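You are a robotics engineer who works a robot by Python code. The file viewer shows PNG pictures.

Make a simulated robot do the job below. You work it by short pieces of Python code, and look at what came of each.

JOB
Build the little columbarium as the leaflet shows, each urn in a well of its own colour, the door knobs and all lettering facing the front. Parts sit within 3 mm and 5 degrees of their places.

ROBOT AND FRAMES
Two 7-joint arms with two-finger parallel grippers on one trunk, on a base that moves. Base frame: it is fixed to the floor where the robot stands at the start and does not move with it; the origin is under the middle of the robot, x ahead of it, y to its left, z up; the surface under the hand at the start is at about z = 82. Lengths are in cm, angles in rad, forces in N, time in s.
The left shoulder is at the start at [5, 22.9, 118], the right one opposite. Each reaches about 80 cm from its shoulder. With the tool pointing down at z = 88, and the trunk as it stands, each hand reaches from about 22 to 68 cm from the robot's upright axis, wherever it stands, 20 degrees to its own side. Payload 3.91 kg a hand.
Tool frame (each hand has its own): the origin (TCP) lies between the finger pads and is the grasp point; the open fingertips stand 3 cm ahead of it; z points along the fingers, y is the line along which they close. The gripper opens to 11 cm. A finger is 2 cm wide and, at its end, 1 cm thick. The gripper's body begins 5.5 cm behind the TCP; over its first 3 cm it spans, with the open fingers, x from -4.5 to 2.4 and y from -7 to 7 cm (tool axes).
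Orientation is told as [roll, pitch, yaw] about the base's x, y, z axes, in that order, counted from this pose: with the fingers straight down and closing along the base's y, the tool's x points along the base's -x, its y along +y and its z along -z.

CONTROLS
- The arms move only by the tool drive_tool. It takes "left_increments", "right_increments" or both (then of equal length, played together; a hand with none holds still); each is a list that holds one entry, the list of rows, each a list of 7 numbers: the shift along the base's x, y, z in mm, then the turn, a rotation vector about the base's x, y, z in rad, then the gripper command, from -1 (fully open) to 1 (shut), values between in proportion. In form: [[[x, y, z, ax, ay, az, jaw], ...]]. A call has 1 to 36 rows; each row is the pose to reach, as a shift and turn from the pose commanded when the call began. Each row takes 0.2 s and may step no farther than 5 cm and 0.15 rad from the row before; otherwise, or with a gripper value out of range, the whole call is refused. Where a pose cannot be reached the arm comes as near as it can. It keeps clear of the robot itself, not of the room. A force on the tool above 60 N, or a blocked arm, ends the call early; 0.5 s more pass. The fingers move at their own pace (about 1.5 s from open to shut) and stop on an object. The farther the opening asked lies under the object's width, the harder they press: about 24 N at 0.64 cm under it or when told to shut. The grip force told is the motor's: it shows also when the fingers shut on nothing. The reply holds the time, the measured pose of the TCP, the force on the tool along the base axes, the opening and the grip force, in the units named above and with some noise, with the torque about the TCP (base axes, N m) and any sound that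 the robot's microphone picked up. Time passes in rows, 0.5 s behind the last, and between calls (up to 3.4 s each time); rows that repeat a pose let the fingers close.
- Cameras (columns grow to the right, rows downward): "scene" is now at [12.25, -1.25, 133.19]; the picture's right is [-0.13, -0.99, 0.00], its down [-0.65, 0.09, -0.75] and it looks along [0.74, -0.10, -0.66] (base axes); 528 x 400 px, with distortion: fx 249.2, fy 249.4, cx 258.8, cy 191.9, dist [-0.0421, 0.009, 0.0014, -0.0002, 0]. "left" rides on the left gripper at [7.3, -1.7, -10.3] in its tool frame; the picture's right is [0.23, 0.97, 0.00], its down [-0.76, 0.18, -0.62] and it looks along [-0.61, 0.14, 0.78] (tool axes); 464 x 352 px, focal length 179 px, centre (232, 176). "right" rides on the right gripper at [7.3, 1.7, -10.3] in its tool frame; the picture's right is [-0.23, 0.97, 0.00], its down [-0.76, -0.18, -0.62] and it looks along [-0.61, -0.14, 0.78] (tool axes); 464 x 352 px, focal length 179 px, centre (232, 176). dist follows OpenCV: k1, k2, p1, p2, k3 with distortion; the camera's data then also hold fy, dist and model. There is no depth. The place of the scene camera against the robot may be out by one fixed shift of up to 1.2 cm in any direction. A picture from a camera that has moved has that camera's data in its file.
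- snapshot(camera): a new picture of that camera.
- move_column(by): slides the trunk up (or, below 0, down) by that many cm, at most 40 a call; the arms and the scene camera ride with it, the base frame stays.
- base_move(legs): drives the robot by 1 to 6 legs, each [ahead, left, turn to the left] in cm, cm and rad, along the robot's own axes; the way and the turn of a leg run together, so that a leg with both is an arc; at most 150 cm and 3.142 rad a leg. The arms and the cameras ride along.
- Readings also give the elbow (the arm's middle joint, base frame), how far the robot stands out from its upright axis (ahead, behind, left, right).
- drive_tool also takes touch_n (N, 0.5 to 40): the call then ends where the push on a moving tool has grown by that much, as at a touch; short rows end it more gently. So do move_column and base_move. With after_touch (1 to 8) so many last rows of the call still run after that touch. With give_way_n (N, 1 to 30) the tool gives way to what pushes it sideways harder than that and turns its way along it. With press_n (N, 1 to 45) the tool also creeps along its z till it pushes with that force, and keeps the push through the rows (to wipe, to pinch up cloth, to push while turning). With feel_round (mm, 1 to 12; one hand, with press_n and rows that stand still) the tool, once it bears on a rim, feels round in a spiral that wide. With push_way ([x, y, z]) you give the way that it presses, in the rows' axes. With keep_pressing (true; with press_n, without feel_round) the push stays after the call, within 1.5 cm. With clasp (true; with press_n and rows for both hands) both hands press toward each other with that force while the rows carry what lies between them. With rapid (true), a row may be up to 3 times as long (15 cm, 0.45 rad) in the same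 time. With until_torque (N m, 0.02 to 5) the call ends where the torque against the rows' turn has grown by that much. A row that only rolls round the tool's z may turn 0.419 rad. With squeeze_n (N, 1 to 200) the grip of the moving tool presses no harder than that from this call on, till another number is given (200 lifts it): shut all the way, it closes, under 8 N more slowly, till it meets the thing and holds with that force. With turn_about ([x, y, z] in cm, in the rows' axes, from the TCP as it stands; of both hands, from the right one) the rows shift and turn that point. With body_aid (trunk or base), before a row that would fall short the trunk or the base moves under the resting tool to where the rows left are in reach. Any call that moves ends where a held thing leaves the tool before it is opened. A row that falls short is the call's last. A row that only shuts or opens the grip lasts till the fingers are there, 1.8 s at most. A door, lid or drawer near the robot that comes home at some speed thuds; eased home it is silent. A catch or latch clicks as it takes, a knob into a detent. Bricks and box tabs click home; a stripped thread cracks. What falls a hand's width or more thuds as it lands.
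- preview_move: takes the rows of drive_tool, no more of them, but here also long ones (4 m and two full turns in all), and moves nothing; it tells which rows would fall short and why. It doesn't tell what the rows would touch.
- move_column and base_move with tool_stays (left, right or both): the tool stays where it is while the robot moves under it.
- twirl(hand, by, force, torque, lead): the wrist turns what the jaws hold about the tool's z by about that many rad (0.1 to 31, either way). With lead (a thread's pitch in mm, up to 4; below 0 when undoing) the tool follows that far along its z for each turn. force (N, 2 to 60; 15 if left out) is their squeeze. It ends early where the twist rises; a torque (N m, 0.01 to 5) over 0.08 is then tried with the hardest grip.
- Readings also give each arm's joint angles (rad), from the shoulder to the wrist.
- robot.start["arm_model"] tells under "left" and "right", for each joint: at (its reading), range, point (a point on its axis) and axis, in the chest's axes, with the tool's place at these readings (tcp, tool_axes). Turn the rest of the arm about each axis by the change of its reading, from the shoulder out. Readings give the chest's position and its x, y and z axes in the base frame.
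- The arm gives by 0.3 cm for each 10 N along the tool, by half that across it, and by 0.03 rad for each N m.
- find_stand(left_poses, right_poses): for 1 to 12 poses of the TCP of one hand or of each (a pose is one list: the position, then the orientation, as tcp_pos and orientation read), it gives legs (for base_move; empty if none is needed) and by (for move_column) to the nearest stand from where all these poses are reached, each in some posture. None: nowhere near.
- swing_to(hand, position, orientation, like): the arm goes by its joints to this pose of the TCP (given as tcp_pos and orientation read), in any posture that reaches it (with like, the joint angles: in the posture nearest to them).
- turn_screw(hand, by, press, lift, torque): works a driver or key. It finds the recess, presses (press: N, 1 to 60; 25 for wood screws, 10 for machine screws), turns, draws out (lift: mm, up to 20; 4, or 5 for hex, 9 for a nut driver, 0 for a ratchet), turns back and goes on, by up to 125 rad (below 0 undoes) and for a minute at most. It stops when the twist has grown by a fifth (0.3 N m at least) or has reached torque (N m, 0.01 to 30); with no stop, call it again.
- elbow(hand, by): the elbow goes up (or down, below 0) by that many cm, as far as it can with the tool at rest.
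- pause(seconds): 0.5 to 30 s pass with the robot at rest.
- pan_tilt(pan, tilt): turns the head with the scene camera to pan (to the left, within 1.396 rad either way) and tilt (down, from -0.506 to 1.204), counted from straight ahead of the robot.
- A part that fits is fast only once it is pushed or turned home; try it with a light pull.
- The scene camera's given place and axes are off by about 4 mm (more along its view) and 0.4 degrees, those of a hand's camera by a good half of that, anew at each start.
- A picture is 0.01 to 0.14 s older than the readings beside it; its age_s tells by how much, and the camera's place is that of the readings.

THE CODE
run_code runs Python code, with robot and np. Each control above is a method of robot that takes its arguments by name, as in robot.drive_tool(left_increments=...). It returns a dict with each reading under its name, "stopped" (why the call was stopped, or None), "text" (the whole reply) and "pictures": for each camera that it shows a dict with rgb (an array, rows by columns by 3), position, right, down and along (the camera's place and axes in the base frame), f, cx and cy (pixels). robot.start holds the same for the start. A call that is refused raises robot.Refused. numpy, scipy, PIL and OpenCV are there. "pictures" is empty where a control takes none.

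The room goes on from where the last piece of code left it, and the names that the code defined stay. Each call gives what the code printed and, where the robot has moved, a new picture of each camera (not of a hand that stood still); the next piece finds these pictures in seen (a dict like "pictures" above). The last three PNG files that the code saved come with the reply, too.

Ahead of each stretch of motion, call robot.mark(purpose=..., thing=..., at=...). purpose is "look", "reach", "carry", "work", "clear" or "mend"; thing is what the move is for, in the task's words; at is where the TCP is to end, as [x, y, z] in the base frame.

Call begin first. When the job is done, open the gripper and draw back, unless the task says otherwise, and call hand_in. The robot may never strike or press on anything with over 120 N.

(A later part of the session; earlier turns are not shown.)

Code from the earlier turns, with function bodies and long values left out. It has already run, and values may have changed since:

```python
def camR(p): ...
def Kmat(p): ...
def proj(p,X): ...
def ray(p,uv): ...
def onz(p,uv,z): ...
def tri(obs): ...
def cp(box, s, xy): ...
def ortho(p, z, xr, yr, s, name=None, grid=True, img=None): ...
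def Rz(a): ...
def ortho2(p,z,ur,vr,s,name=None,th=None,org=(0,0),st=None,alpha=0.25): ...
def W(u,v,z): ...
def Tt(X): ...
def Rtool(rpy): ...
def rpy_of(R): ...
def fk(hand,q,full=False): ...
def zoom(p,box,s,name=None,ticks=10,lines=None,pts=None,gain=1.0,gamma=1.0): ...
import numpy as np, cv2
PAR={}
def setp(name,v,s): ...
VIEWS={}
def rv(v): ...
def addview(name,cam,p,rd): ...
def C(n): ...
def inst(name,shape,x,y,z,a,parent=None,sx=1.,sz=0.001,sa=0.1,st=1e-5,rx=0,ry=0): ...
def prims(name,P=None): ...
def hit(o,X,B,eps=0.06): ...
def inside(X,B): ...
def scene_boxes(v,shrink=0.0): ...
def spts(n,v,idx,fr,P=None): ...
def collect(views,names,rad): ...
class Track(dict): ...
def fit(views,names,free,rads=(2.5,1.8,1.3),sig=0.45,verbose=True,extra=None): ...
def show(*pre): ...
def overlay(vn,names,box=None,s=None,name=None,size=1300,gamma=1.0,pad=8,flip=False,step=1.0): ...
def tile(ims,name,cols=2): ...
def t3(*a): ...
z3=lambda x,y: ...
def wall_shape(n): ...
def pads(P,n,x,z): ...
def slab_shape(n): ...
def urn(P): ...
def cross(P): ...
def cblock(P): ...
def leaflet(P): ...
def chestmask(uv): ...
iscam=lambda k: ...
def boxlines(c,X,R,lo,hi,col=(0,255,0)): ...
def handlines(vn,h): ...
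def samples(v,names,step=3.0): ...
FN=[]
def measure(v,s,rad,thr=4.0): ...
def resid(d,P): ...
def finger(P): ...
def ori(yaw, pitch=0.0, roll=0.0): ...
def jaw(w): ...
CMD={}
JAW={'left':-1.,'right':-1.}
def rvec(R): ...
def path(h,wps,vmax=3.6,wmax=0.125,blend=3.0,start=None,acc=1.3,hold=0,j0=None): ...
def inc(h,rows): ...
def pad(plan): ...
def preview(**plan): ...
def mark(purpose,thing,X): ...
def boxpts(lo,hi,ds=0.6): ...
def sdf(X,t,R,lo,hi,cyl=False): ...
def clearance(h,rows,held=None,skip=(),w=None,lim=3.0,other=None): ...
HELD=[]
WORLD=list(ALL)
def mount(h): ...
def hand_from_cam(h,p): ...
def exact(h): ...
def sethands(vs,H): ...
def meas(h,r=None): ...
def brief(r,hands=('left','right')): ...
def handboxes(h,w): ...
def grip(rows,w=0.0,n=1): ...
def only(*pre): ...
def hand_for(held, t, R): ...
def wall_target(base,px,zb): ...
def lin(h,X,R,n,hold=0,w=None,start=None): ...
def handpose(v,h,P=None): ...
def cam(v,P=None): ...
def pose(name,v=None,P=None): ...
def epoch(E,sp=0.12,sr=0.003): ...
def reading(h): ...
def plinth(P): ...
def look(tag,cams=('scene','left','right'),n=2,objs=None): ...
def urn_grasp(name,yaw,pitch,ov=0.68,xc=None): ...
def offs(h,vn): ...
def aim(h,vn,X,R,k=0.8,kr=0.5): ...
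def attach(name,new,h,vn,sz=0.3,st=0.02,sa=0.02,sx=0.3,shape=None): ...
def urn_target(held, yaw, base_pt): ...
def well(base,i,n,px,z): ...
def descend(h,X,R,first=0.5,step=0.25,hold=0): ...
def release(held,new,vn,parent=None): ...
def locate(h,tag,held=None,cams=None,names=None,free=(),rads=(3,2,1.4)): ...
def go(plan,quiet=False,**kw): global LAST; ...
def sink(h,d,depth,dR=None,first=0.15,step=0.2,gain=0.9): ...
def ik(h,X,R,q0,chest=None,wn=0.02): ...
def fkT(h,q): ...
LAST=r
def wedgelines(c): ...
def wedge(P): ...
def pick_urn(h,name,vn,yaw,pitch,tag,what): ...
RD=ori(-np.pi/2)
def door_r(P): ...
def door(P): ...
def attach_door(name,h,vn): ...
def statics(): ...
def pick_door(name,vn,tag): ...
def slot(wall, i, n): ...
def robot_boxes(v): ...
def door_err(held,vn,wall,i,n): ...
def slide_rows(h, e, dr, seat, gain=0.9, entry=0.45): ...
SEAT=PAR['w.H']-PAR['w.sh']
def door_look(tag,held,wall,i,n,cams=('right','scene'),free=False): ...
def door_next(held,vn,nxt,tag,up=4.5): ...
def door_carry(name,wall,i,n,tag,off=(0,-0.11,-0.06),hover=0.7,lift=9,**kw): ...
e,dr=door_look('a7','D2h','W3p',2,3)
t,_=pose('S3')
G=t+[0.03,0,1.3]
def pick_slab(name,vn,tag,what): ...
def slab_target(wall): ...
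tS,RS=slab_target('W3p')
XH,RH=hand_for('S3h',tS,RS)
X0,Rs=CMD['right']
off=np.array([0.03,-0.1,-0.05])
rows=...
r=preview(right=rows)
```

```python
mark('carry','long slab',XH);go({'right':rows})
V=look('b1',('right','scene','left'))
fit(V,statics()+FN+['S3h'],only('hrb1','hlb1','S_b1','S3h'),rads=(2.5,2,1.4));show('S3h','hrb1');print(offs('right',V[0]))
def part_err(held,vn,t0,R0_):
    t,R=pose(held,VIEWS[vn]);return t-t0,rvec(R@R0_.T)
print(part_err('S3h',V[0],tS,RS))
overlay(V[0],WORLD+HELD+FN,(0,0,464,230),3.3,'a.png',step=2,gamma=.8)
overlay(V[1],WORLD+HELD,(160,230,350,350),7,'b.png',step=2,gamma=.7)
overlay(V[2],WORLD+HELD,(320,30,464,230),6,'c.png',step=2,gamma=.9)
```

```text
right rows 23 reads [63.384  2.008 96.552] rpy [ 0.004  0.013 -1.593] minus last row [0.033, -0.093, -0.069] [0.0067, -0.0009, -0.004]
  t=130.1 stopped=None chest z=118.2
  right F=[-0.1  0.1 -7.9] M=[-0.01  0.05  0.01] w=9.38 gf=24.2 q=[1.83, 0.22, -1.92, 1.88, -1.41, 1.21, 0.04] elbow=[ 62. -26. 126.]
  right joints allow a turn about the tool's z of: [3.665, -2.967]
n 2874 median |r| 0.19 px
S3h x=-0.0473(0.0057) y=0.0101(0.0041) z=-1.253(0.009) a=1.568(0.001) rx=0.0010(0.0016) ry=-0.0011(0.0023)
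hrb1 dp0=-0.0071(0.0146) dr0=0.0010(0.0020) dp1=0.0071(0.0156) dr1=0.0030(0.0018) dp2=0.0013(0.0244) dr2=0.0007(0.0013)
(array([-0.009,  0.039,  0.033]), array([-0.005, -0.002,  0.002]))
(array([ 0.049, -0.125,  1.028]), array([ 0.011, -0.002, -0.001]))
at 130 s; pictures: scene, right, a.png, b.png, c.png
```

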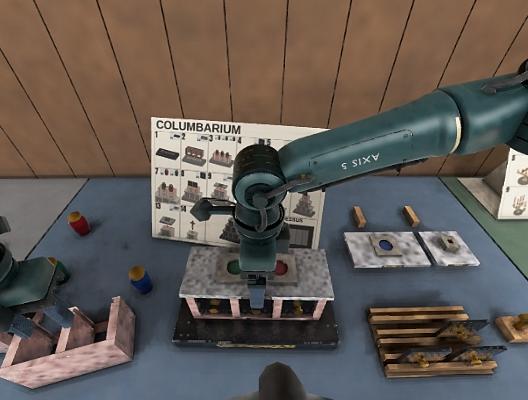

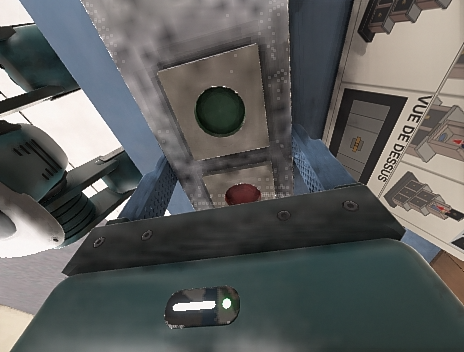

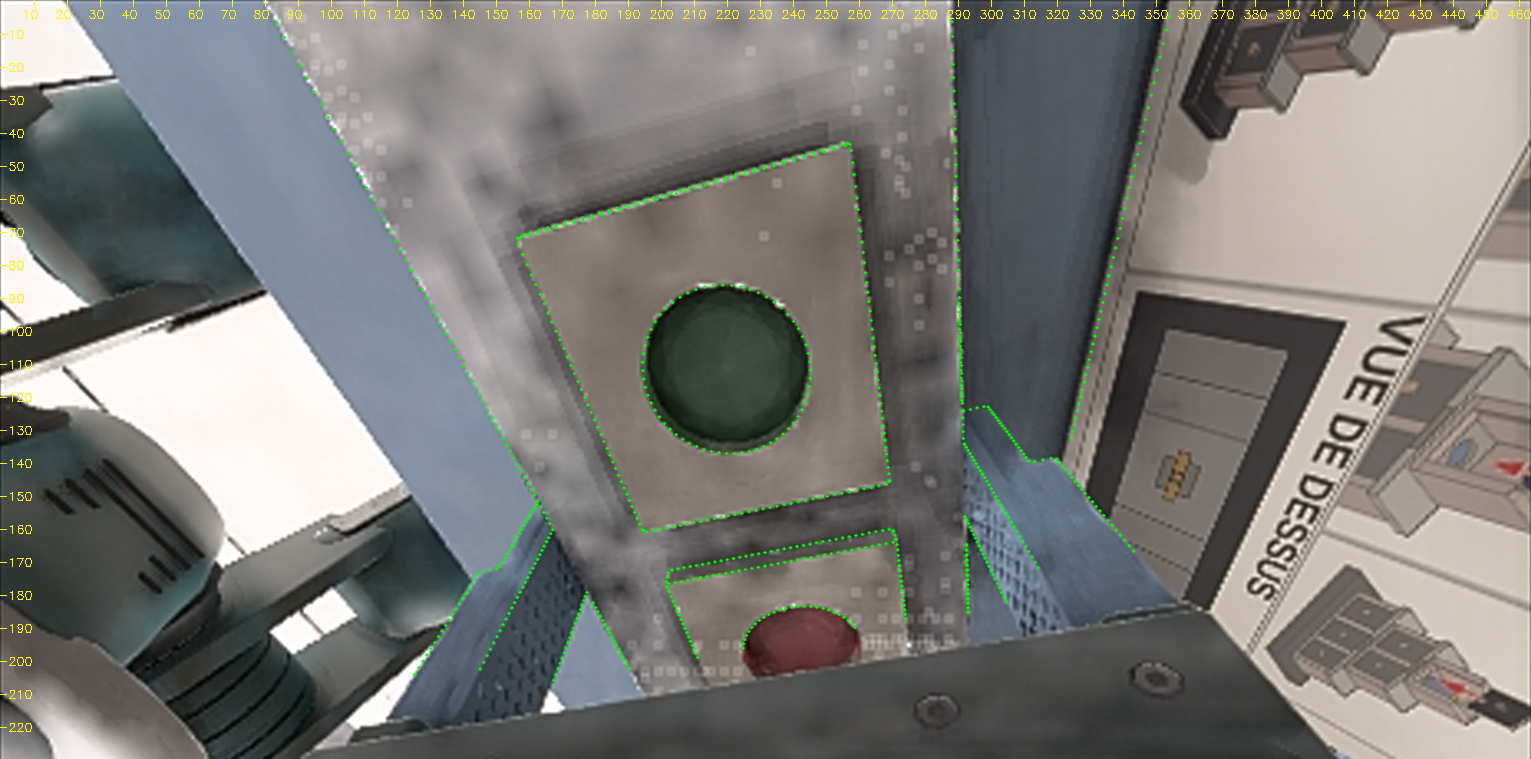

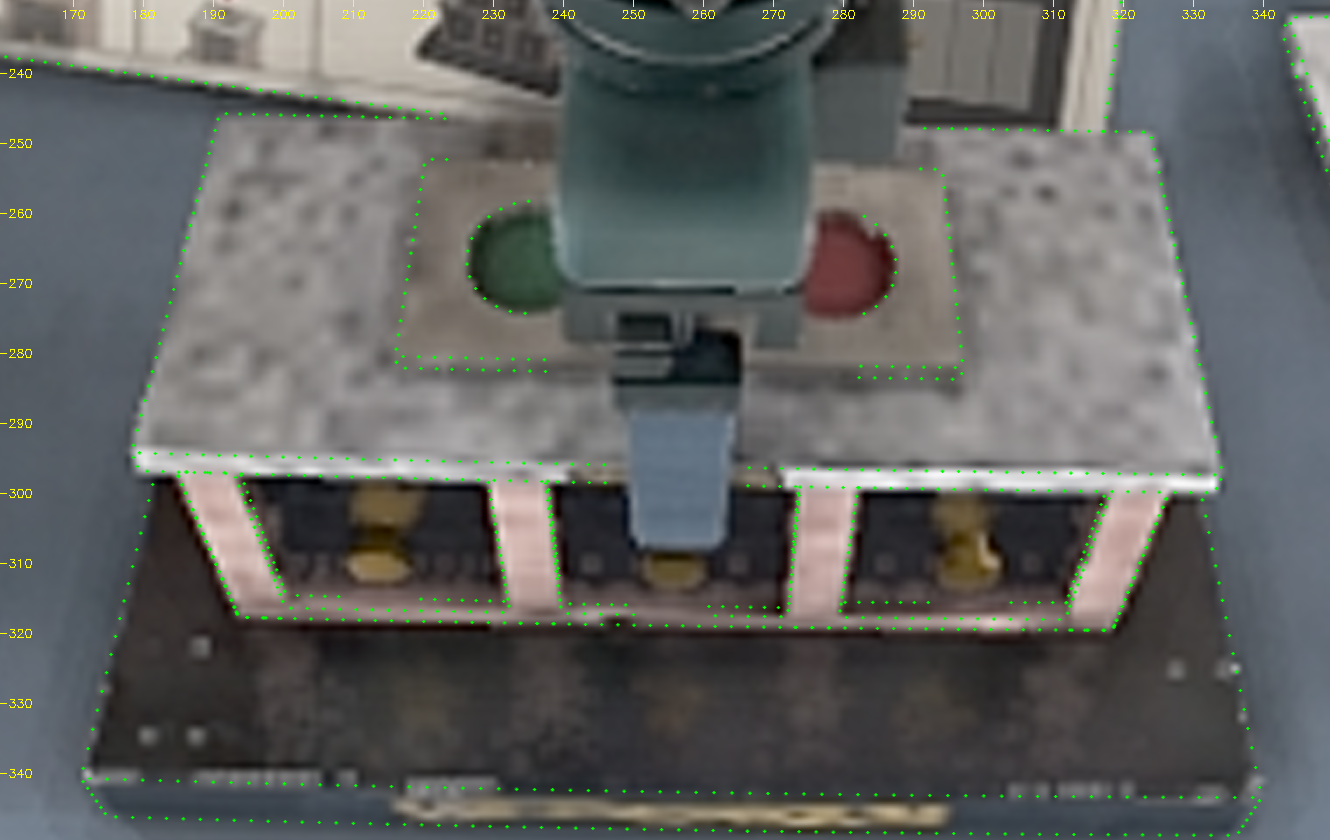

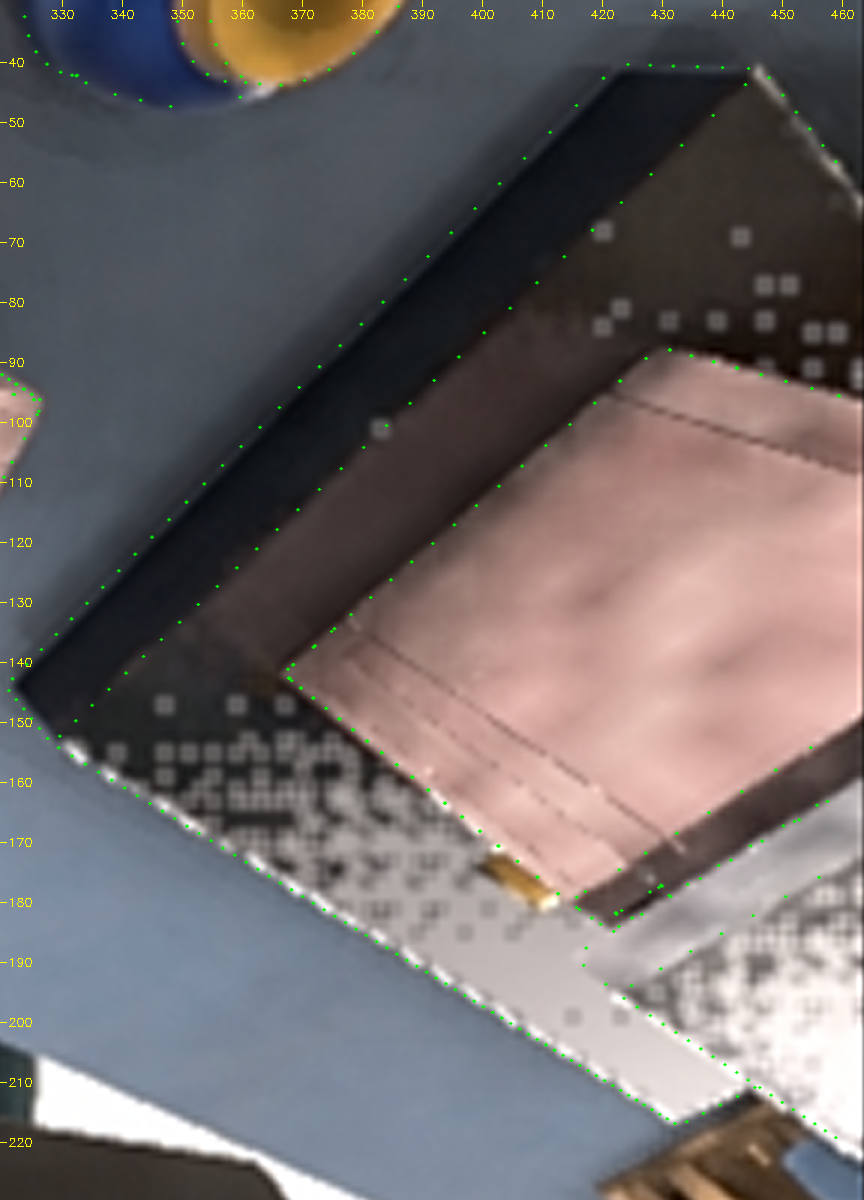

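```python
e,dr=part_err('S3h',V[0],tS,RS)
mark('carry','long slab',XH)
go({'right':sink('right',-e,e[2]+0.5,dR=-0.9*dr,first=0.3,step=0.17,gain=0.85)},touch_n=5)
def slab_look(tag,held,cams=('right','scene','left')):
    V=look(tag,cams)
    fit(V,statics()+FN+[held],only('hr'+tag,'hl'+tag,'S_'+tag,held),rads=(2.5,2,1.4));show(held);print(offs('right',V[0]))
    e,dr=part_err(held,V[0],tS,RS);print('slab - place',e,dr)
    tile([overlay(V[1],WORLD+HELD,(160,200,350,350),4.5,step=2,gamma=.7)]+([overlay(V[2],WORLD+HELD,(320,50,464,230),4,step=2,gamma=.9)] if len(V)>2 else []),'a.png')
    return e,dr
e,dr=slab_look('b2','S3h')
```

```text
right rows 10 reads [63.493  2.11  95.968] rpy [ 0.001  0.003 -1.591] minus last row [0.184, -0.097, 0.875] [0.0066, -0.0, -0.0035]
  t=131.9 stopped=stopped in row 6 (right hand): the force on the tool changed by as much as was asked; the commanded pose now lies on the row's line, as far along as the tool got chest z=118.2
  right F=[-0.7 -0.  -8.5] M=[-0.02  0.02  0.  ] w=9.38 gf=23.6 q=[1.82, 0.2, -1.92, 1.87, -1.42, 1.21, 0.04] elbow=[ 62. -26. 125.]
  right joints allow a turn about the tool's z of: [3.665, -2.967] | stopped in row 6 (right hand): the force on the tool changed by as much as was asked; the commanded pose now lies on the row's line, as far along as the tool got
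n 2880 median |r| 0.19 px
S3h x=-0.0466(0.0062) y=0.0062(0.0044) z=-1.260(0.010) a=1.568(0.001) rx=0.0014(0.0018) ry=-0.0010(0.0025)
(array([-0.08 , -0.023,  0.   ]), array([-0.006, -0.   ,  0.003]))
slab - place [0.074 0.032 0.401] [ 0.002 -0.002 -0.001]
at 132 s; pictures: scene, right, a.png
```

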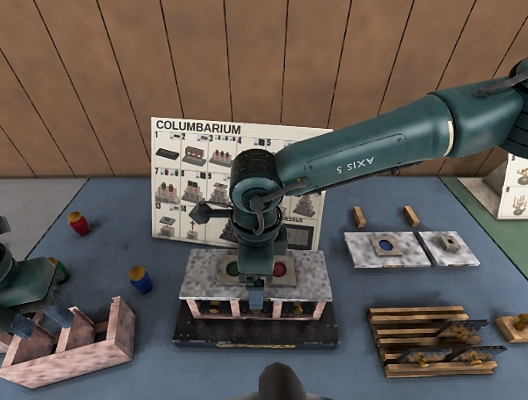

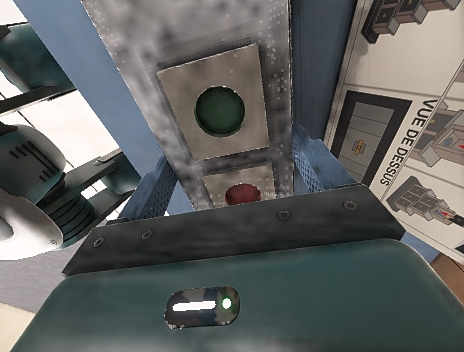

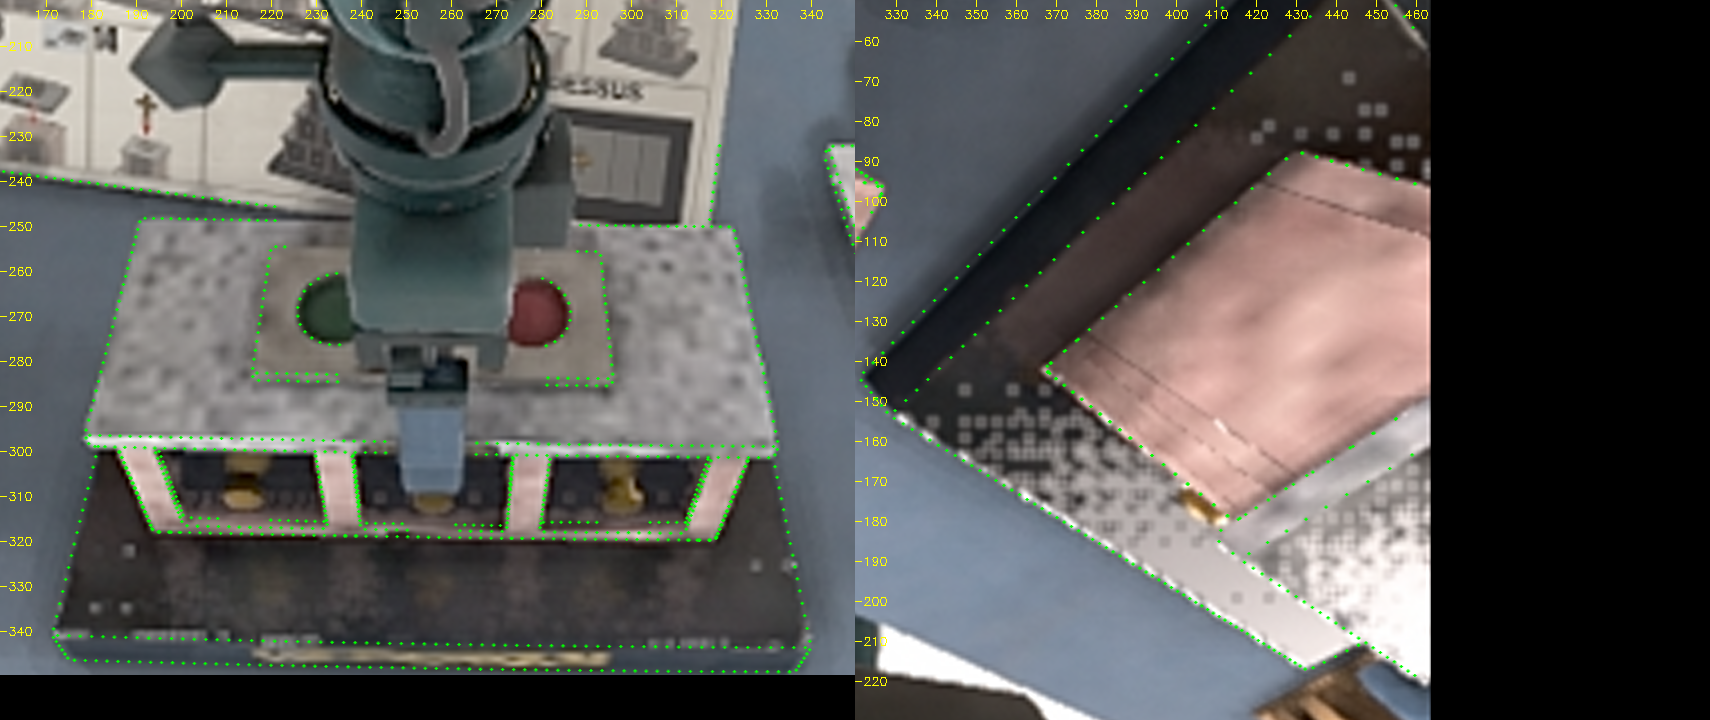

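```python
def nudge(h,d,depth,dR=None,over=1.0):
    X0,R=CMD[h];j=JAW[h];R=R if dR is None else rv(dR)@R;d=np.array([d[0],d[1],0.])
    st=[(0.6*over,-0.03),(over,0.0),(over,0.06),((1+over)/2,0.18)];z=0.18
    while z<depth: z+=0.17;st.append((1.0,z))
    return [(X0+k*d+[0,0,-z],R,j) for k,z in st]
mark('carry','long slab',XH)
go({'right':nudge('right',(-0.13,-0.04),0.9,over=1.15)},touch_n=5)
e,dr=slab_look('b3','S3h')
```

```text
right rows 9 reads [63.256  2.13  95.658] rpy [ 0.002  0.002 -1.593] minus last row [0.077, -0.038, 0.72] [0.006, -0.0003, -0.0055]
  t=133.8 stopped=stopped in row 7 (right hand): the force on the tool changed by as much as was asked; the commanded pose now lies on the row's line, as far along as the tool got chest z=118.2
  right F=[ 0.2  0.6 -6.1] M=[0.07 0.1  0.  ] w=9.38 gf=24.1 q=[1.81, 0.2, -1.93, 1.87, -1.43, 1.21, 0.05] elbow=[ 62. -26. 125.]
  right joints allow a turn about the tool's z of: [3.665, -2.967] | stopped in row 7 (right hand): the force on the tool changed by as much as was asked; the commanded pose now lies on the row's line, as far along as the tool got
n 2865 median |r| 0.19 px
S3h x=-0.0434(0.0055) y=0.0069(0.0038) z=-1.265(0.009) a=1.569(0.001) rx=-0.0015(0.0015) ry=0.0017(0.0022)
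(array([-0.099, -0.045, -0.008]), array([-0.007,  0.001,  0.004]))
slab - place [-0.037  0.011  0.09 ] [ 0.    -0.001 -0.002]
at 134 s; pictures: scene, right, a.png
```

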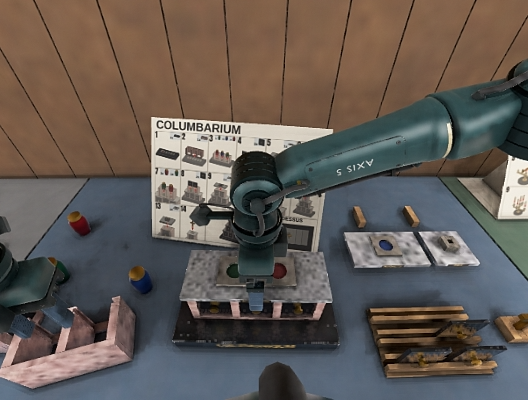

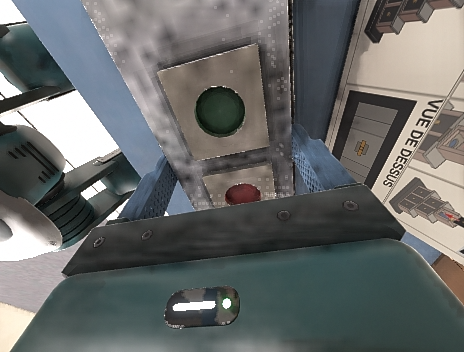

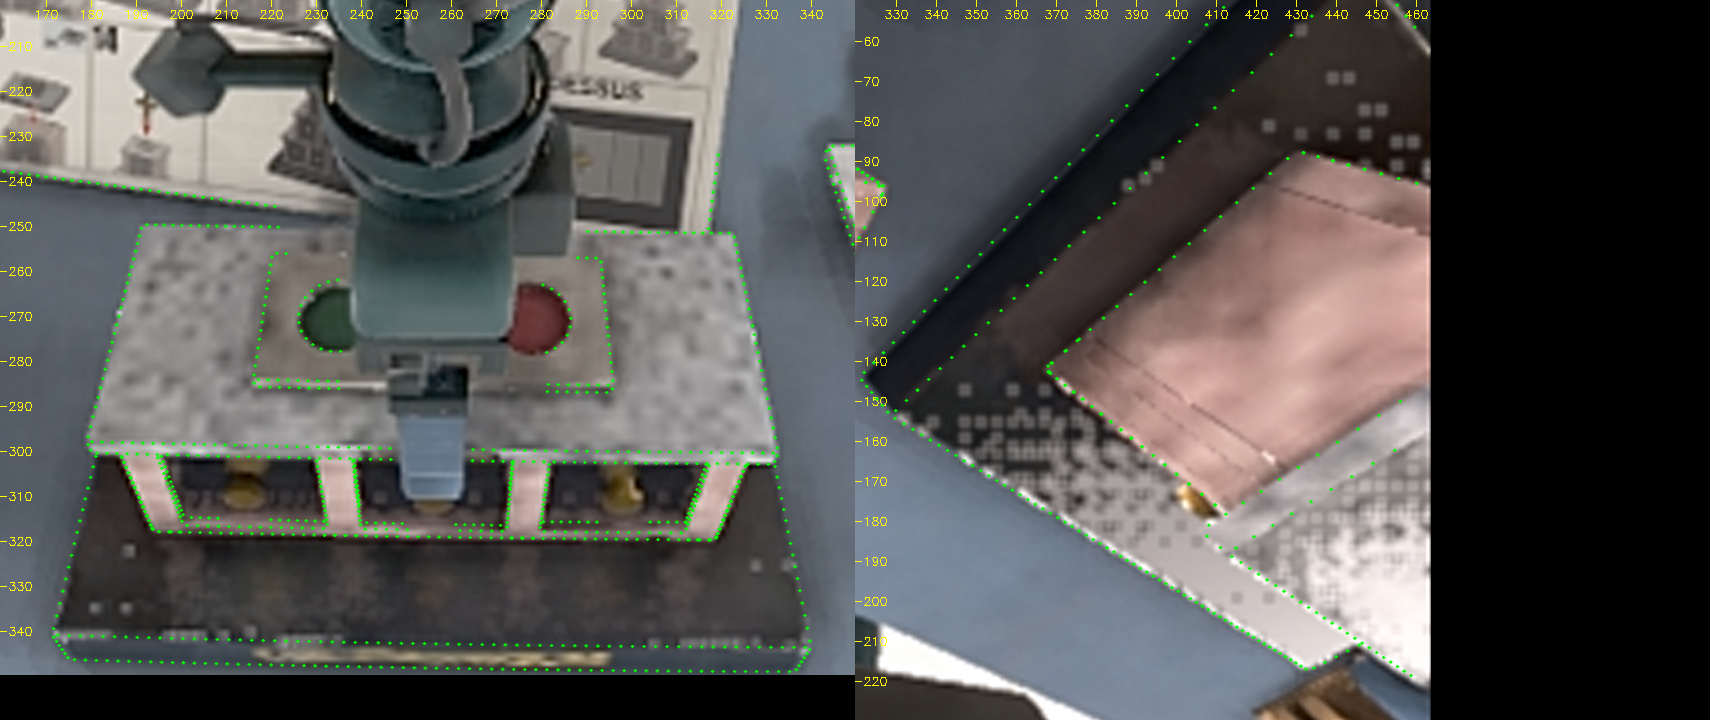

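```python
X0,Rs=CMD['right'];X1=X0+[0,0,-0.15]
mark('clear','long slab',X0+[0,0,4.5])
go({'right':[(X1,Rs,JAW['right']),(X1,Rs,jaw(10.4))]},quiet=True);brief(LAST,['right'])
release('S3h','S3p','R_b3')
t,_=pose('D3');G=t+[0,0,PAR['dr.top']+1.0]
rows=path('right',[(X0+[0,0,5.0],None,10.4),([61,-18,101],None,6),(G+[0,0,7.5],RD,2.2),(G+[0,0,3.0],RD,2.2)],blend=2.0)
clearance('right',rows);r=preview(right=rows)
if 'every row' in r['text']:
    mark('reach','door',G);go({'right':rows})
    V=look('b4')
    fit(V,statics()+FN,only('hrb4','hlb4','S_b4','S3p','W2'),rads=(2.5,2,1.4));print(offs('right','R_b4'),offs('left','L_b4'));show('S3p','W2');print(tS)
    overlay('S_b4',WORLD,(160,230,350,350),7,'a.png',step=2,gamma=.8)
    overlay('L_b4',WORLD+FN,(0,0,464,230),3.3,'b.png',step=2)
```

```text
t=134.5 stopped=None chest z=118.2
  right F=[-0.4  0.1 -0.1] M=[-0.02  0.02  0.02] w=10.37 gf=0.1 q=[1.81, 0.2, -1.93, 1.87, -1.43, 1.21, 0.05] elbow=[ 62. -26. 125.]
  right joints allow a turn about the tool's z of: [3.665, -2.967]
clearance right 16 rows: [(('tip', 'S3p'), (0.4, 0)), (('tip', 'W3p'), (0.98, 0)), (('tip', 'D3'), (1.26, 15)), (('finger', 'S3p'), (1.45, 0)), (('tip', 'D5p'), (1.54, 0)), (('tip', 'D1'), (1.88, 15)), (('finger', 'W3p'), (2.57, 0)), (('finger', 'D5p'), (2.87, 0))]
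preview: every row is in reach
right rows 16 reads [ 56.152 -34.098  94.148] rpy [ 0.    -0.    -1.573] minus last row [0.053, -0.004, 0.066] [-0.0, -0.0002, -0.0025]
  t=138.2 stopped=None chest z=118.3
  right F=[-0.4  0.8 -0.2] M=[ 0.01  0.02 -0.02] w=2.18 gf=0.0 q=[1.91, 1.6, -2.11, 2.34, -1.72, 1.43, -0.83] elbow=[ 33. -52. 118.]
  right joints allow a turn about the tool's z of: [3.84, -2.094]
n 2958 median |r| 0.18 px
(array([ 0.002, -0.018, -0.047]), array([-0.002, -0.003,  0.002])) (array([-0.108, -0.047, -0.031]), array([-0.003,  0.001,  0.001]))
S3p x=63.273(0.015) y=2.272(0.013) z=94.435(0.028) a=-0.0210(0.0015) rx=0.0027(0.0025) ry=0.0034(0.0034)
W2 x=55.005(0.005) y=33.559(0.008) a=3.415(0.001)
[63.324  2.248 94.307]
at 138 s; pictures: scene, right, a.png, b.png
```

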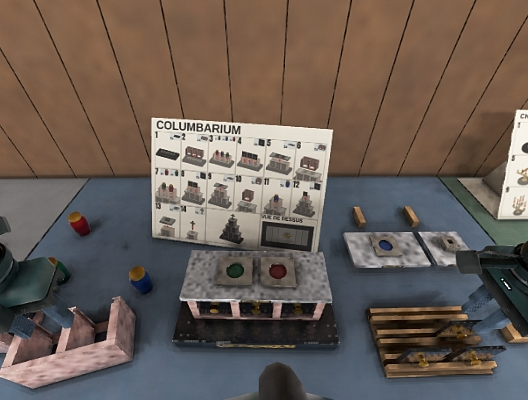

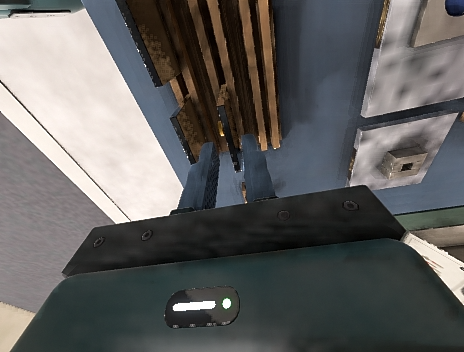

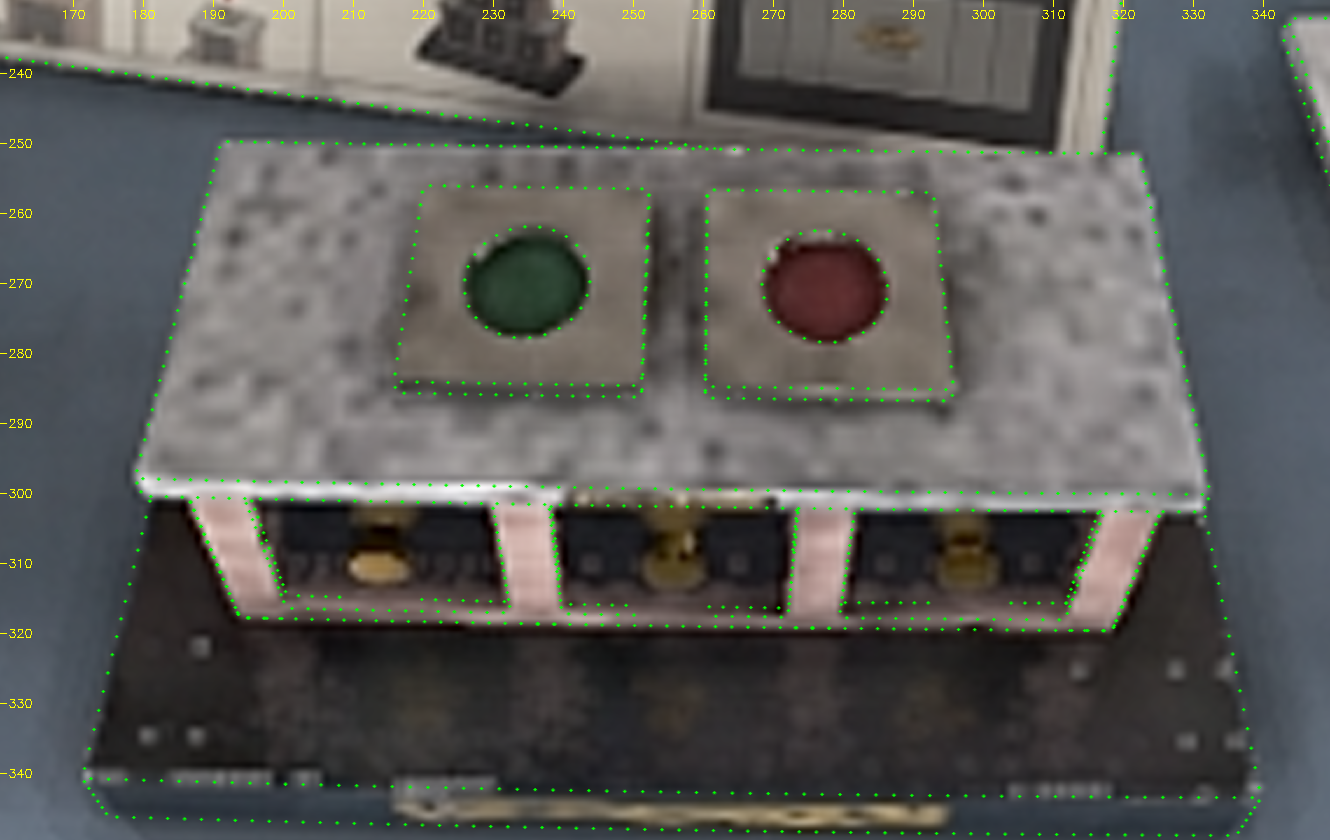

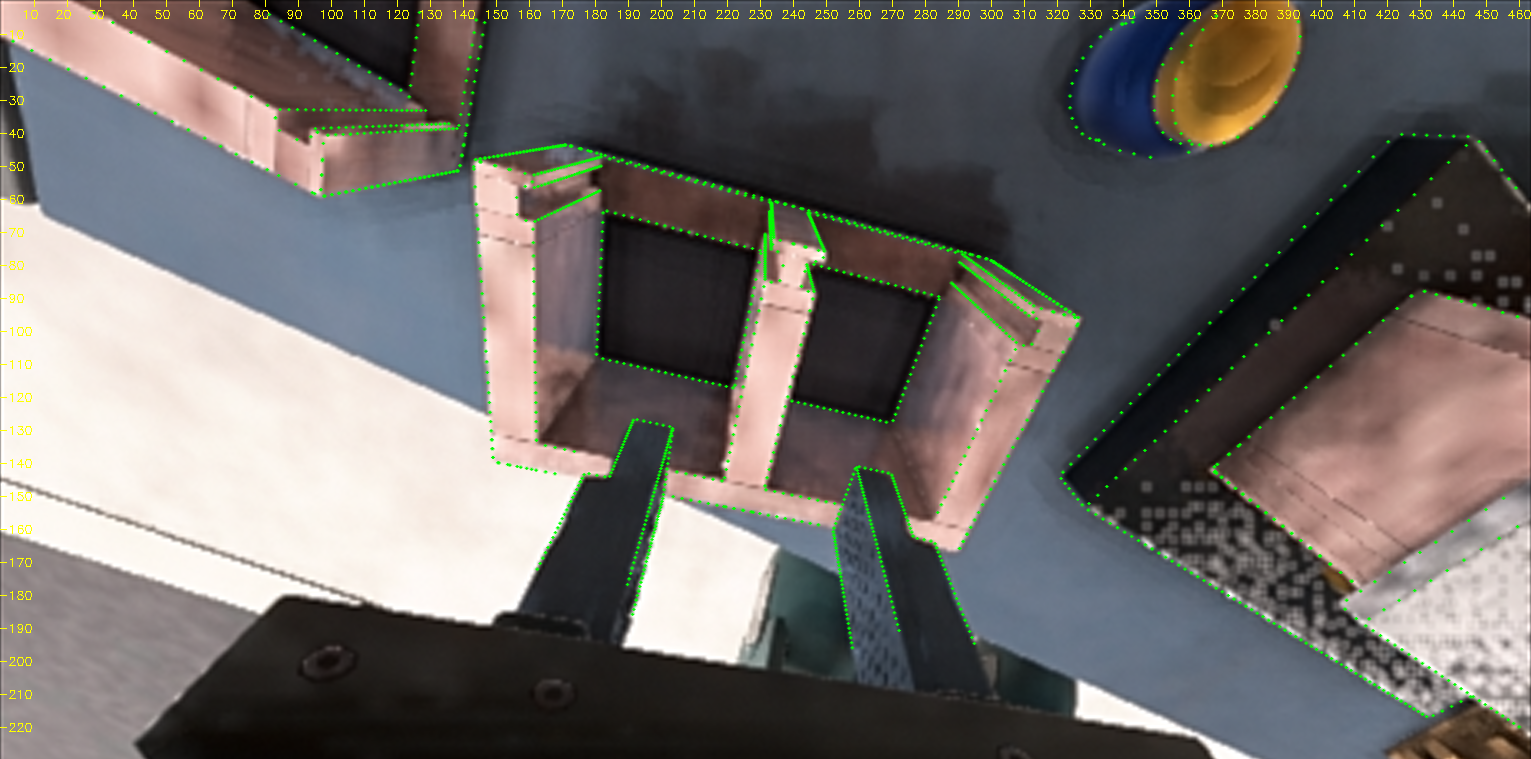

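```python
def pick_wall(name,vn,tag,what,xc,w,a,z=89.9):
    t,R=pose(name);G=t+R@np.array([xc,0,0]);G[2]=z;Gc,Rc=aim('left',vn,G,ori(a),k=0.7)
    rows=path('left',[(Gc,Rc,w)],vmax=2.2,acc=0.9)
    clearance('left',rows);r=preview(left=rows)
    if 'every row' not in r['text']: return False
    mark('reach',what,G);go({'left':grip(rows,0,1)})
    V=look(tag,('left',))
    fit(V,[n for n in statics() if n!=name]+FN,only('hl'+tag),rads=(2.5,2,1.4),verbose=False);print(offs('left',V[0]))
    attach(name,name+'h','left',V[0],sz=0.1,sx=0.2,st=0.01,sa=0.01);show(name+'h')
    fit(V,[name+'h'],only(name+'h'),rads=(3,2,1.4));show(name+'h')
    overlay(V[0],WORLD+HELD+FN,(0,0,464,230),3.3,'a.png',step=2)
    return True
ok=pick_wall('W2','L_b4','b5','two-niche wall',0.88,3.4,PAR['W2.a'])
def wall_on(slab):
    t,R=pose(slab);R=Rz(np.arctan2(R[1,0],R[0,0]));return t+R@np.array([PAR['sl.px']-(PAR['w.sd']-PAR['w.tb'])/2,0,0]),R
tW,RW=wall_on('S3p');XH,RH=hand_for('W2h',tW,RW);print(tW,XH,rpy_of(RH))
X0,Rs=CMD['left'];off=np.array([-0.02,0.03,0.0])
rows=path('left',[(X0+[0.2,-0.6,9.5],None),([57,28,105],ori(2.5)),([61,16,106.5],ori(1.2)),(XH+off+[0,0.3,4.2],RH),(XH+off+[0,0,1.1],RH)],vmax=3.2,wmax=0.145,acc=1.0,blend=2.5)
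clearance('left',rows,'W2h',w=1.4);print(len(rows))
if len(rows)<=36: r=preview(left=rows)
```

```text
clearance left 6 rows: [(('tip', 'W2'), (1.0, 5)), (('finger', 'W2'), (1.0, 5))]
preview: every row is in reach
left rows 7 reads [54.012 33.438 89.985] rpy [-0.001  0.002 -2.869] minus last row [-0.071, 0.15, 0.107] [0.0024, -0.0018, -0.0024]
  t=140.5 stopped=None chest z=118.0
  left F=[-0.2 -2.7 -0.8] M=[ 0.06  0.04 -0.06] w=1.38 gf=23.7 q=[2.05, 1.53, -2.46, 2.42, -1.88, 1.29, 1.2] elbow=[ 35.  55. 118.]
  left joints allow a turn about the tool's z of: [4.189, -1.745]
(array([-0.017, -0.01 , -0.047]), array([-0.005, -0.   ,  0.004]))
W2h x=-0.940(0.000) y=0.0178(0.0000) z=-7.912(0.000) a=0.0029(0.0000) rx=0.0034(0.0000) ry=-0.0003(0.0000)
n 686 median |r| 0.15 px
W2h x=-0.921(0.004) y=0.0166(0.0046) z=-7.907(0.005) a=0.0020(0.0003) rx=0.0014(0.0009) ry=-0.0015(0.0006)
[63.255  2.272 94.435] [ 64.188   2.246 102.341] [-0.001  0.001 -0.023]
clearance left 31 rows: [(('held', 'table'), (0.42, 0)), (('held', 'S3p'), (0.54, 30)), (('held', 'W3p'), (2.11, 30)), (('held', 'D2p'), (2.16, 30)), (('held', 'D5p'), (2.17, 30)), (('held', 'D4p'), (2.25, 30))]
31
preview: every row is in reach
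at 141 s; pictures: scene, left, a.png
```

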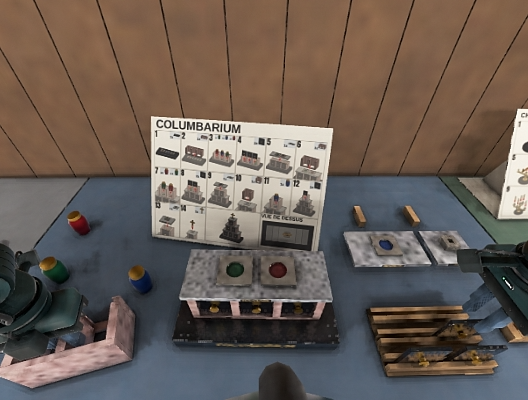

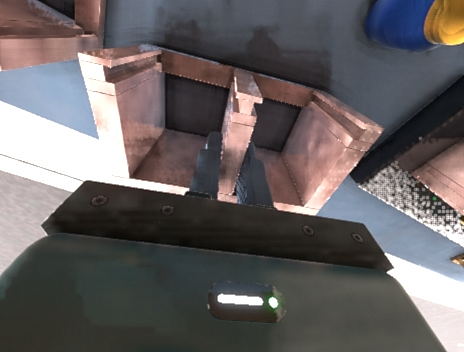

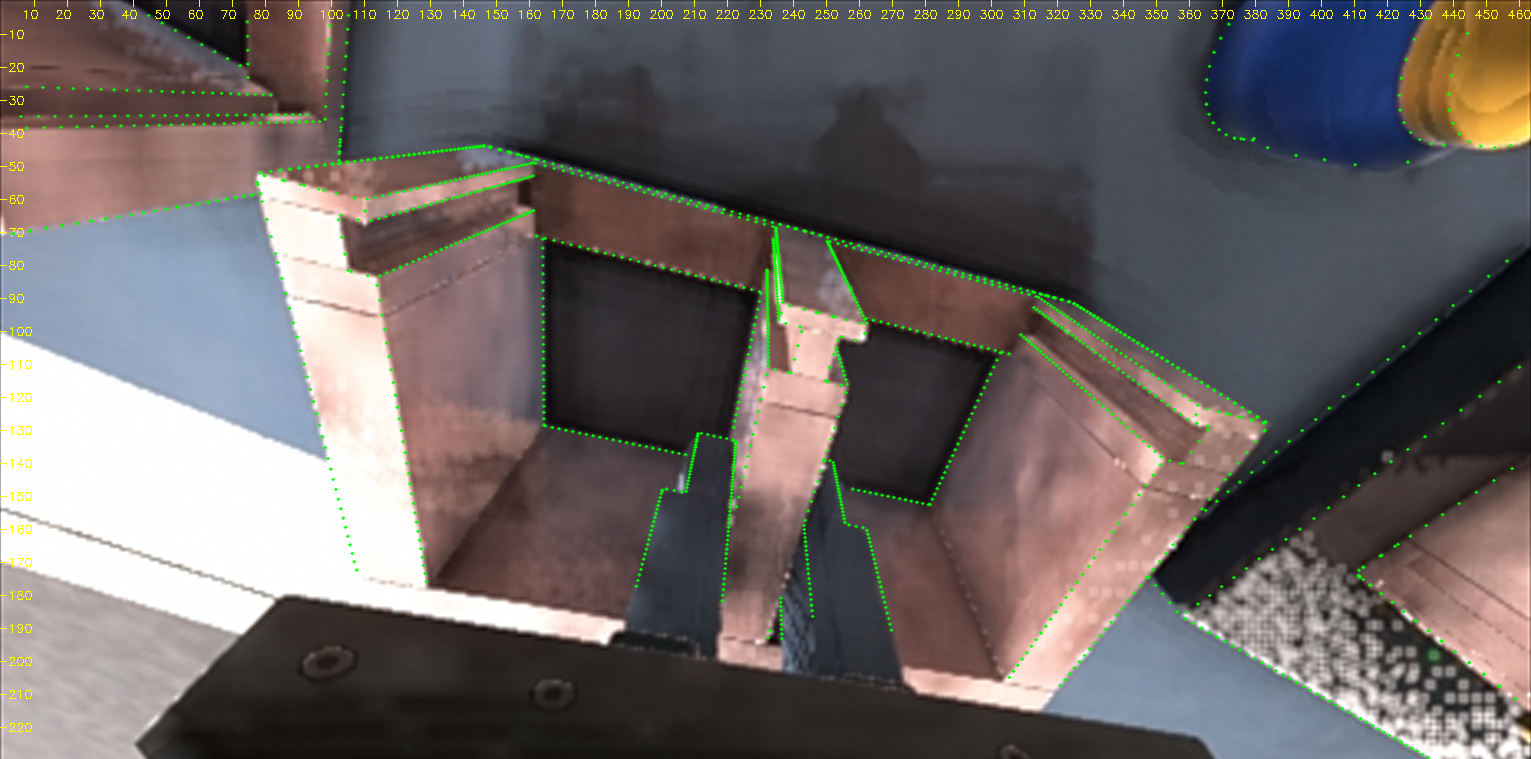

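```python
mark('carry','two-niche wall',XH);go({'left':rows})
def wall_look(tag,held,slab,refit=False):
    global tW,RW
    V=look(tag,('left','scene'))
    fit(V,statics()+FN+[held],only('hl'+tag,'S_'+tag,held,*([slab] if refit else [])),rads=(2.5,2,1.4));show(held,slab);print(offs('left',V[0]))
    tW,RW=wall_on(slab);e,dr=part_err(held,V[0],tW,RW);print('wall - place',e,dr)
    overlay(V[0],WORLD+HELD,(40,0,440,200),3.8,'a.png',step=2,gamma=.7)
    return e,dr
e,dr=wall_look('b6','W2h','S3p')
zoom(C('L_b6'),(150,50,330,170),8,'b.png',gamma=.6)
```

```text
left rows 31 reads [ 64.23    2.268 103.557] rpy [-0.003  0.005 -0.022] minus last row [0.062, -0.007, 0.116] [-0.002, 0.0031, 0.0008]
  t=147.1 stopped=None chest z=118.0
  left F=[ -0.   -0.4 -11.1] M=[ 0.04  0.01 -0.02] w=1.38 gf=24.3 q=[1.81, 0.33, -1.68, 1.89, -1.36, 1.47, -1.62] elbow=[ 62.  32. 125.]
  left joints allow a turn about the tool's z of: [1.396, -5.411]
n 2830 median |r| 0.20 px
W2h x=-0.931(0.003) y=0.0066(0.0040) z=-7.918(0.005) a=0.0022(0.0003) rx=0.0003(0.0007) ry=-0.0004(0.0006)
S3p x=63.273(0.015) y=2.272(0.013) z=94.435(0.028) a=-0.0210(0.0015) rx=0.0027(0.0025) ry=0.0034(0.0034)
(array([-0.083, -0.041, -0.093]), array([ 0.003, -0.004, -0.   ]))
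wall - place [0.024 0.04  1.185] [-0.004  0.005  0.   ]
at 147 s; pictures: scene, left, a.png, b.png
```

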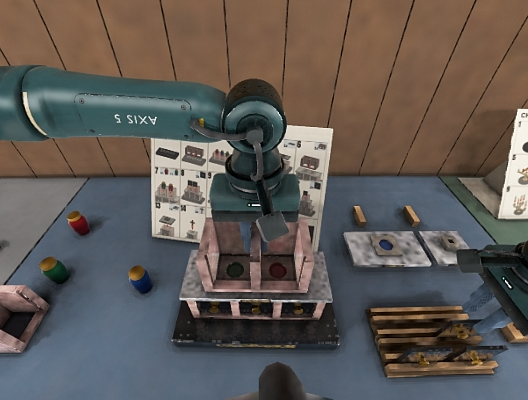

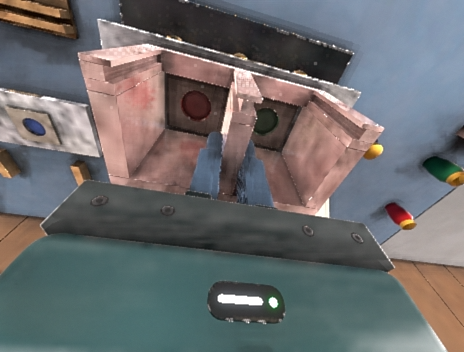

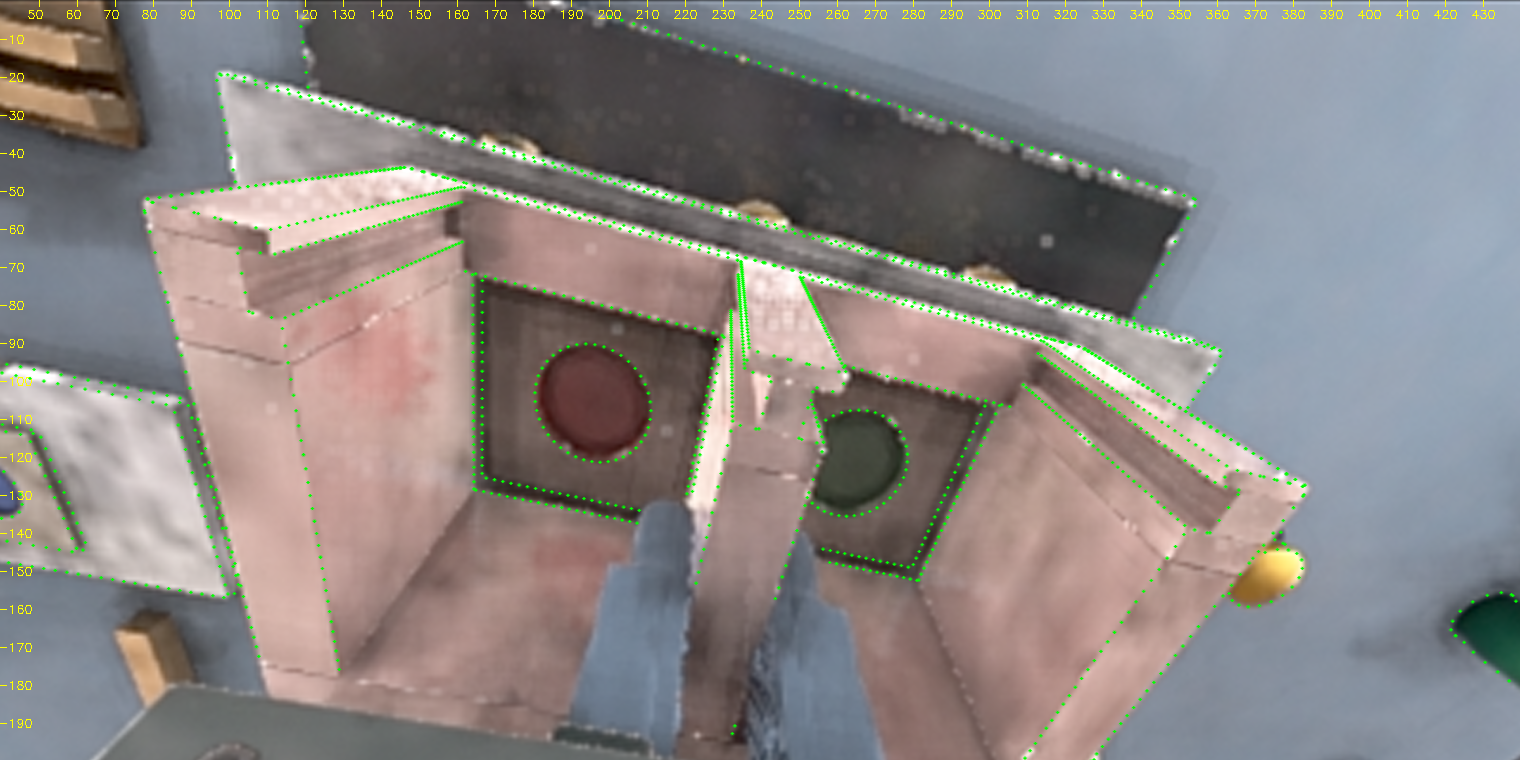

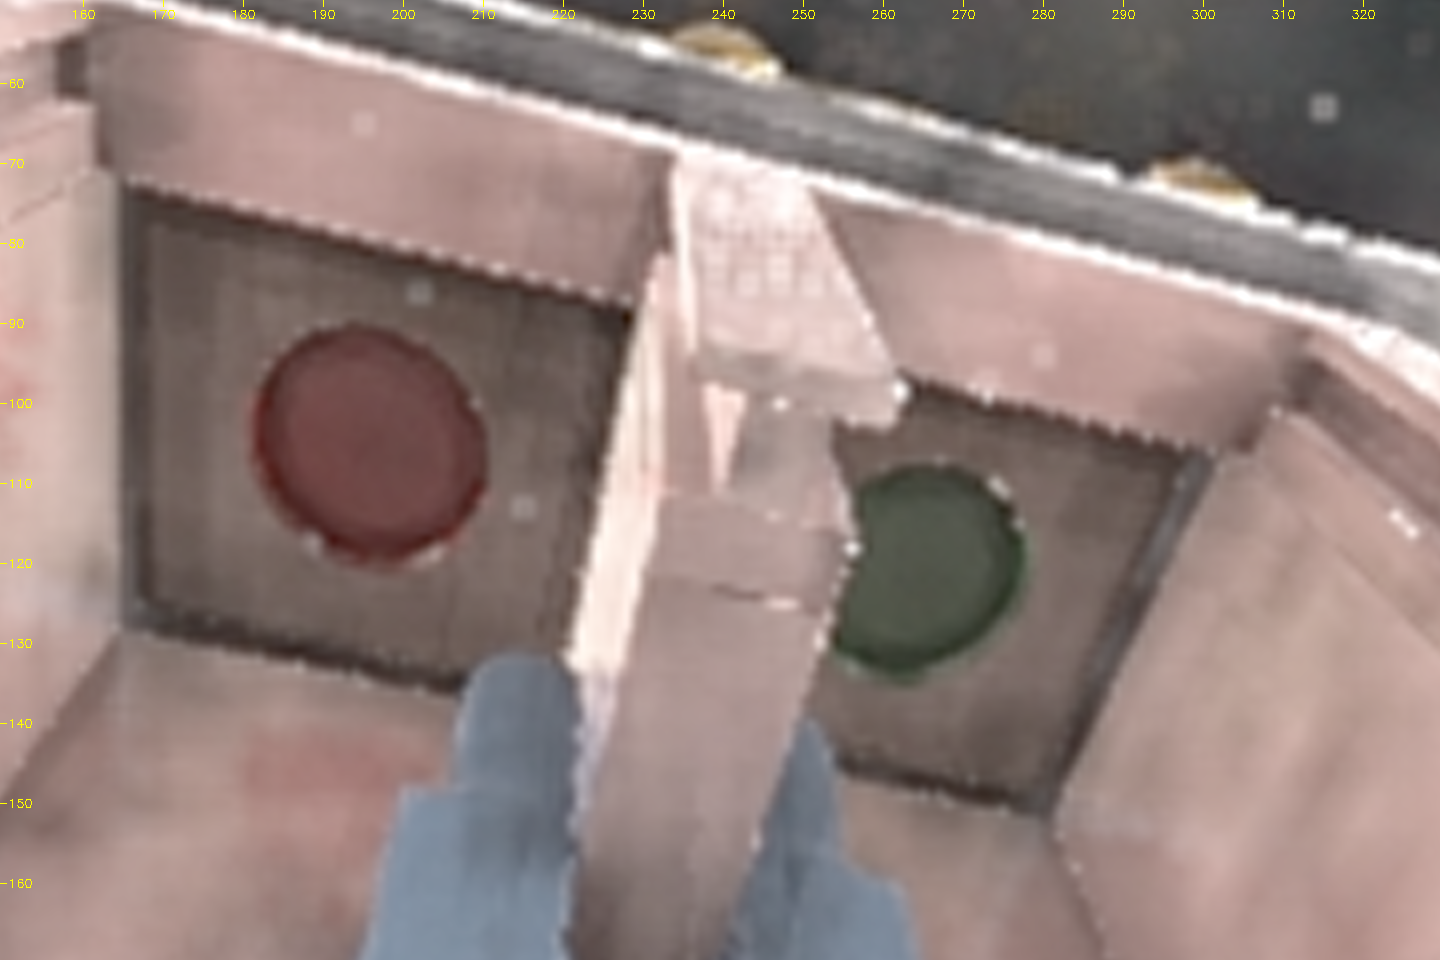

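```python
mark('carry','two-niche wall',XH)
go({'left':sink('left',-e,e[2]+0.5,first=0.3,step=0.17,gain=0.9)},touch_n=6)
e,dr=wall_look('b7','W2h','S3p')
```

```text
left rows 11 reads [ 64.317   2.262 102.947] rpy [-0.     0.005 -0.022] minus last row [0.171, 0.022, 1.191] [0.0013, 0.0034, 0.0008]
  t=148.9 stopped=stopped in row 6 (left hand): the force on the tool changed by as much as was asked; the commanded pose now lies on the row's line, as far along as the tool got chest z=118.0
  left F=[ 0.1 -1.3 -7.5] M=[0.11 0.07 0.03] w=1.38 gf=24.0 q=[1.8, 0.33, -1.68, 1.89, -1.37, 1.47, -1.62] elbow=[ 61.  32. 125.]
  left joints allow a turn about the tool's z of: [1.396, -5.411] | stopped in row 6 (left hand): the force on the tool changed by as much as was asked; the commanded pose now lies on the row's line, as far along as the tool got
n 2858 median |r| 0.19 px
W2h x=-0.933(0.003) y=0.0196(0.0050) z=-7.917(0.005) a=0.0016(0.0003) rx=0.0021(0.0009) ry=-0.0002(0.0006)
S3p x=63.273(0.015) y=2.272(0.013) z=94.435(0.028) a=-0.0210(0.0015) rx=0.0027(0.0025) ry=0.0034(0.0034)
(array([-0.159, -0.041,  0.003]), array([-0.   , -0.006, -0.001]))
wall - place [0.062 0.041 0.598] [0.001 0.007 0.001]
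at 149 s; pictures: scene, left, a.png
```

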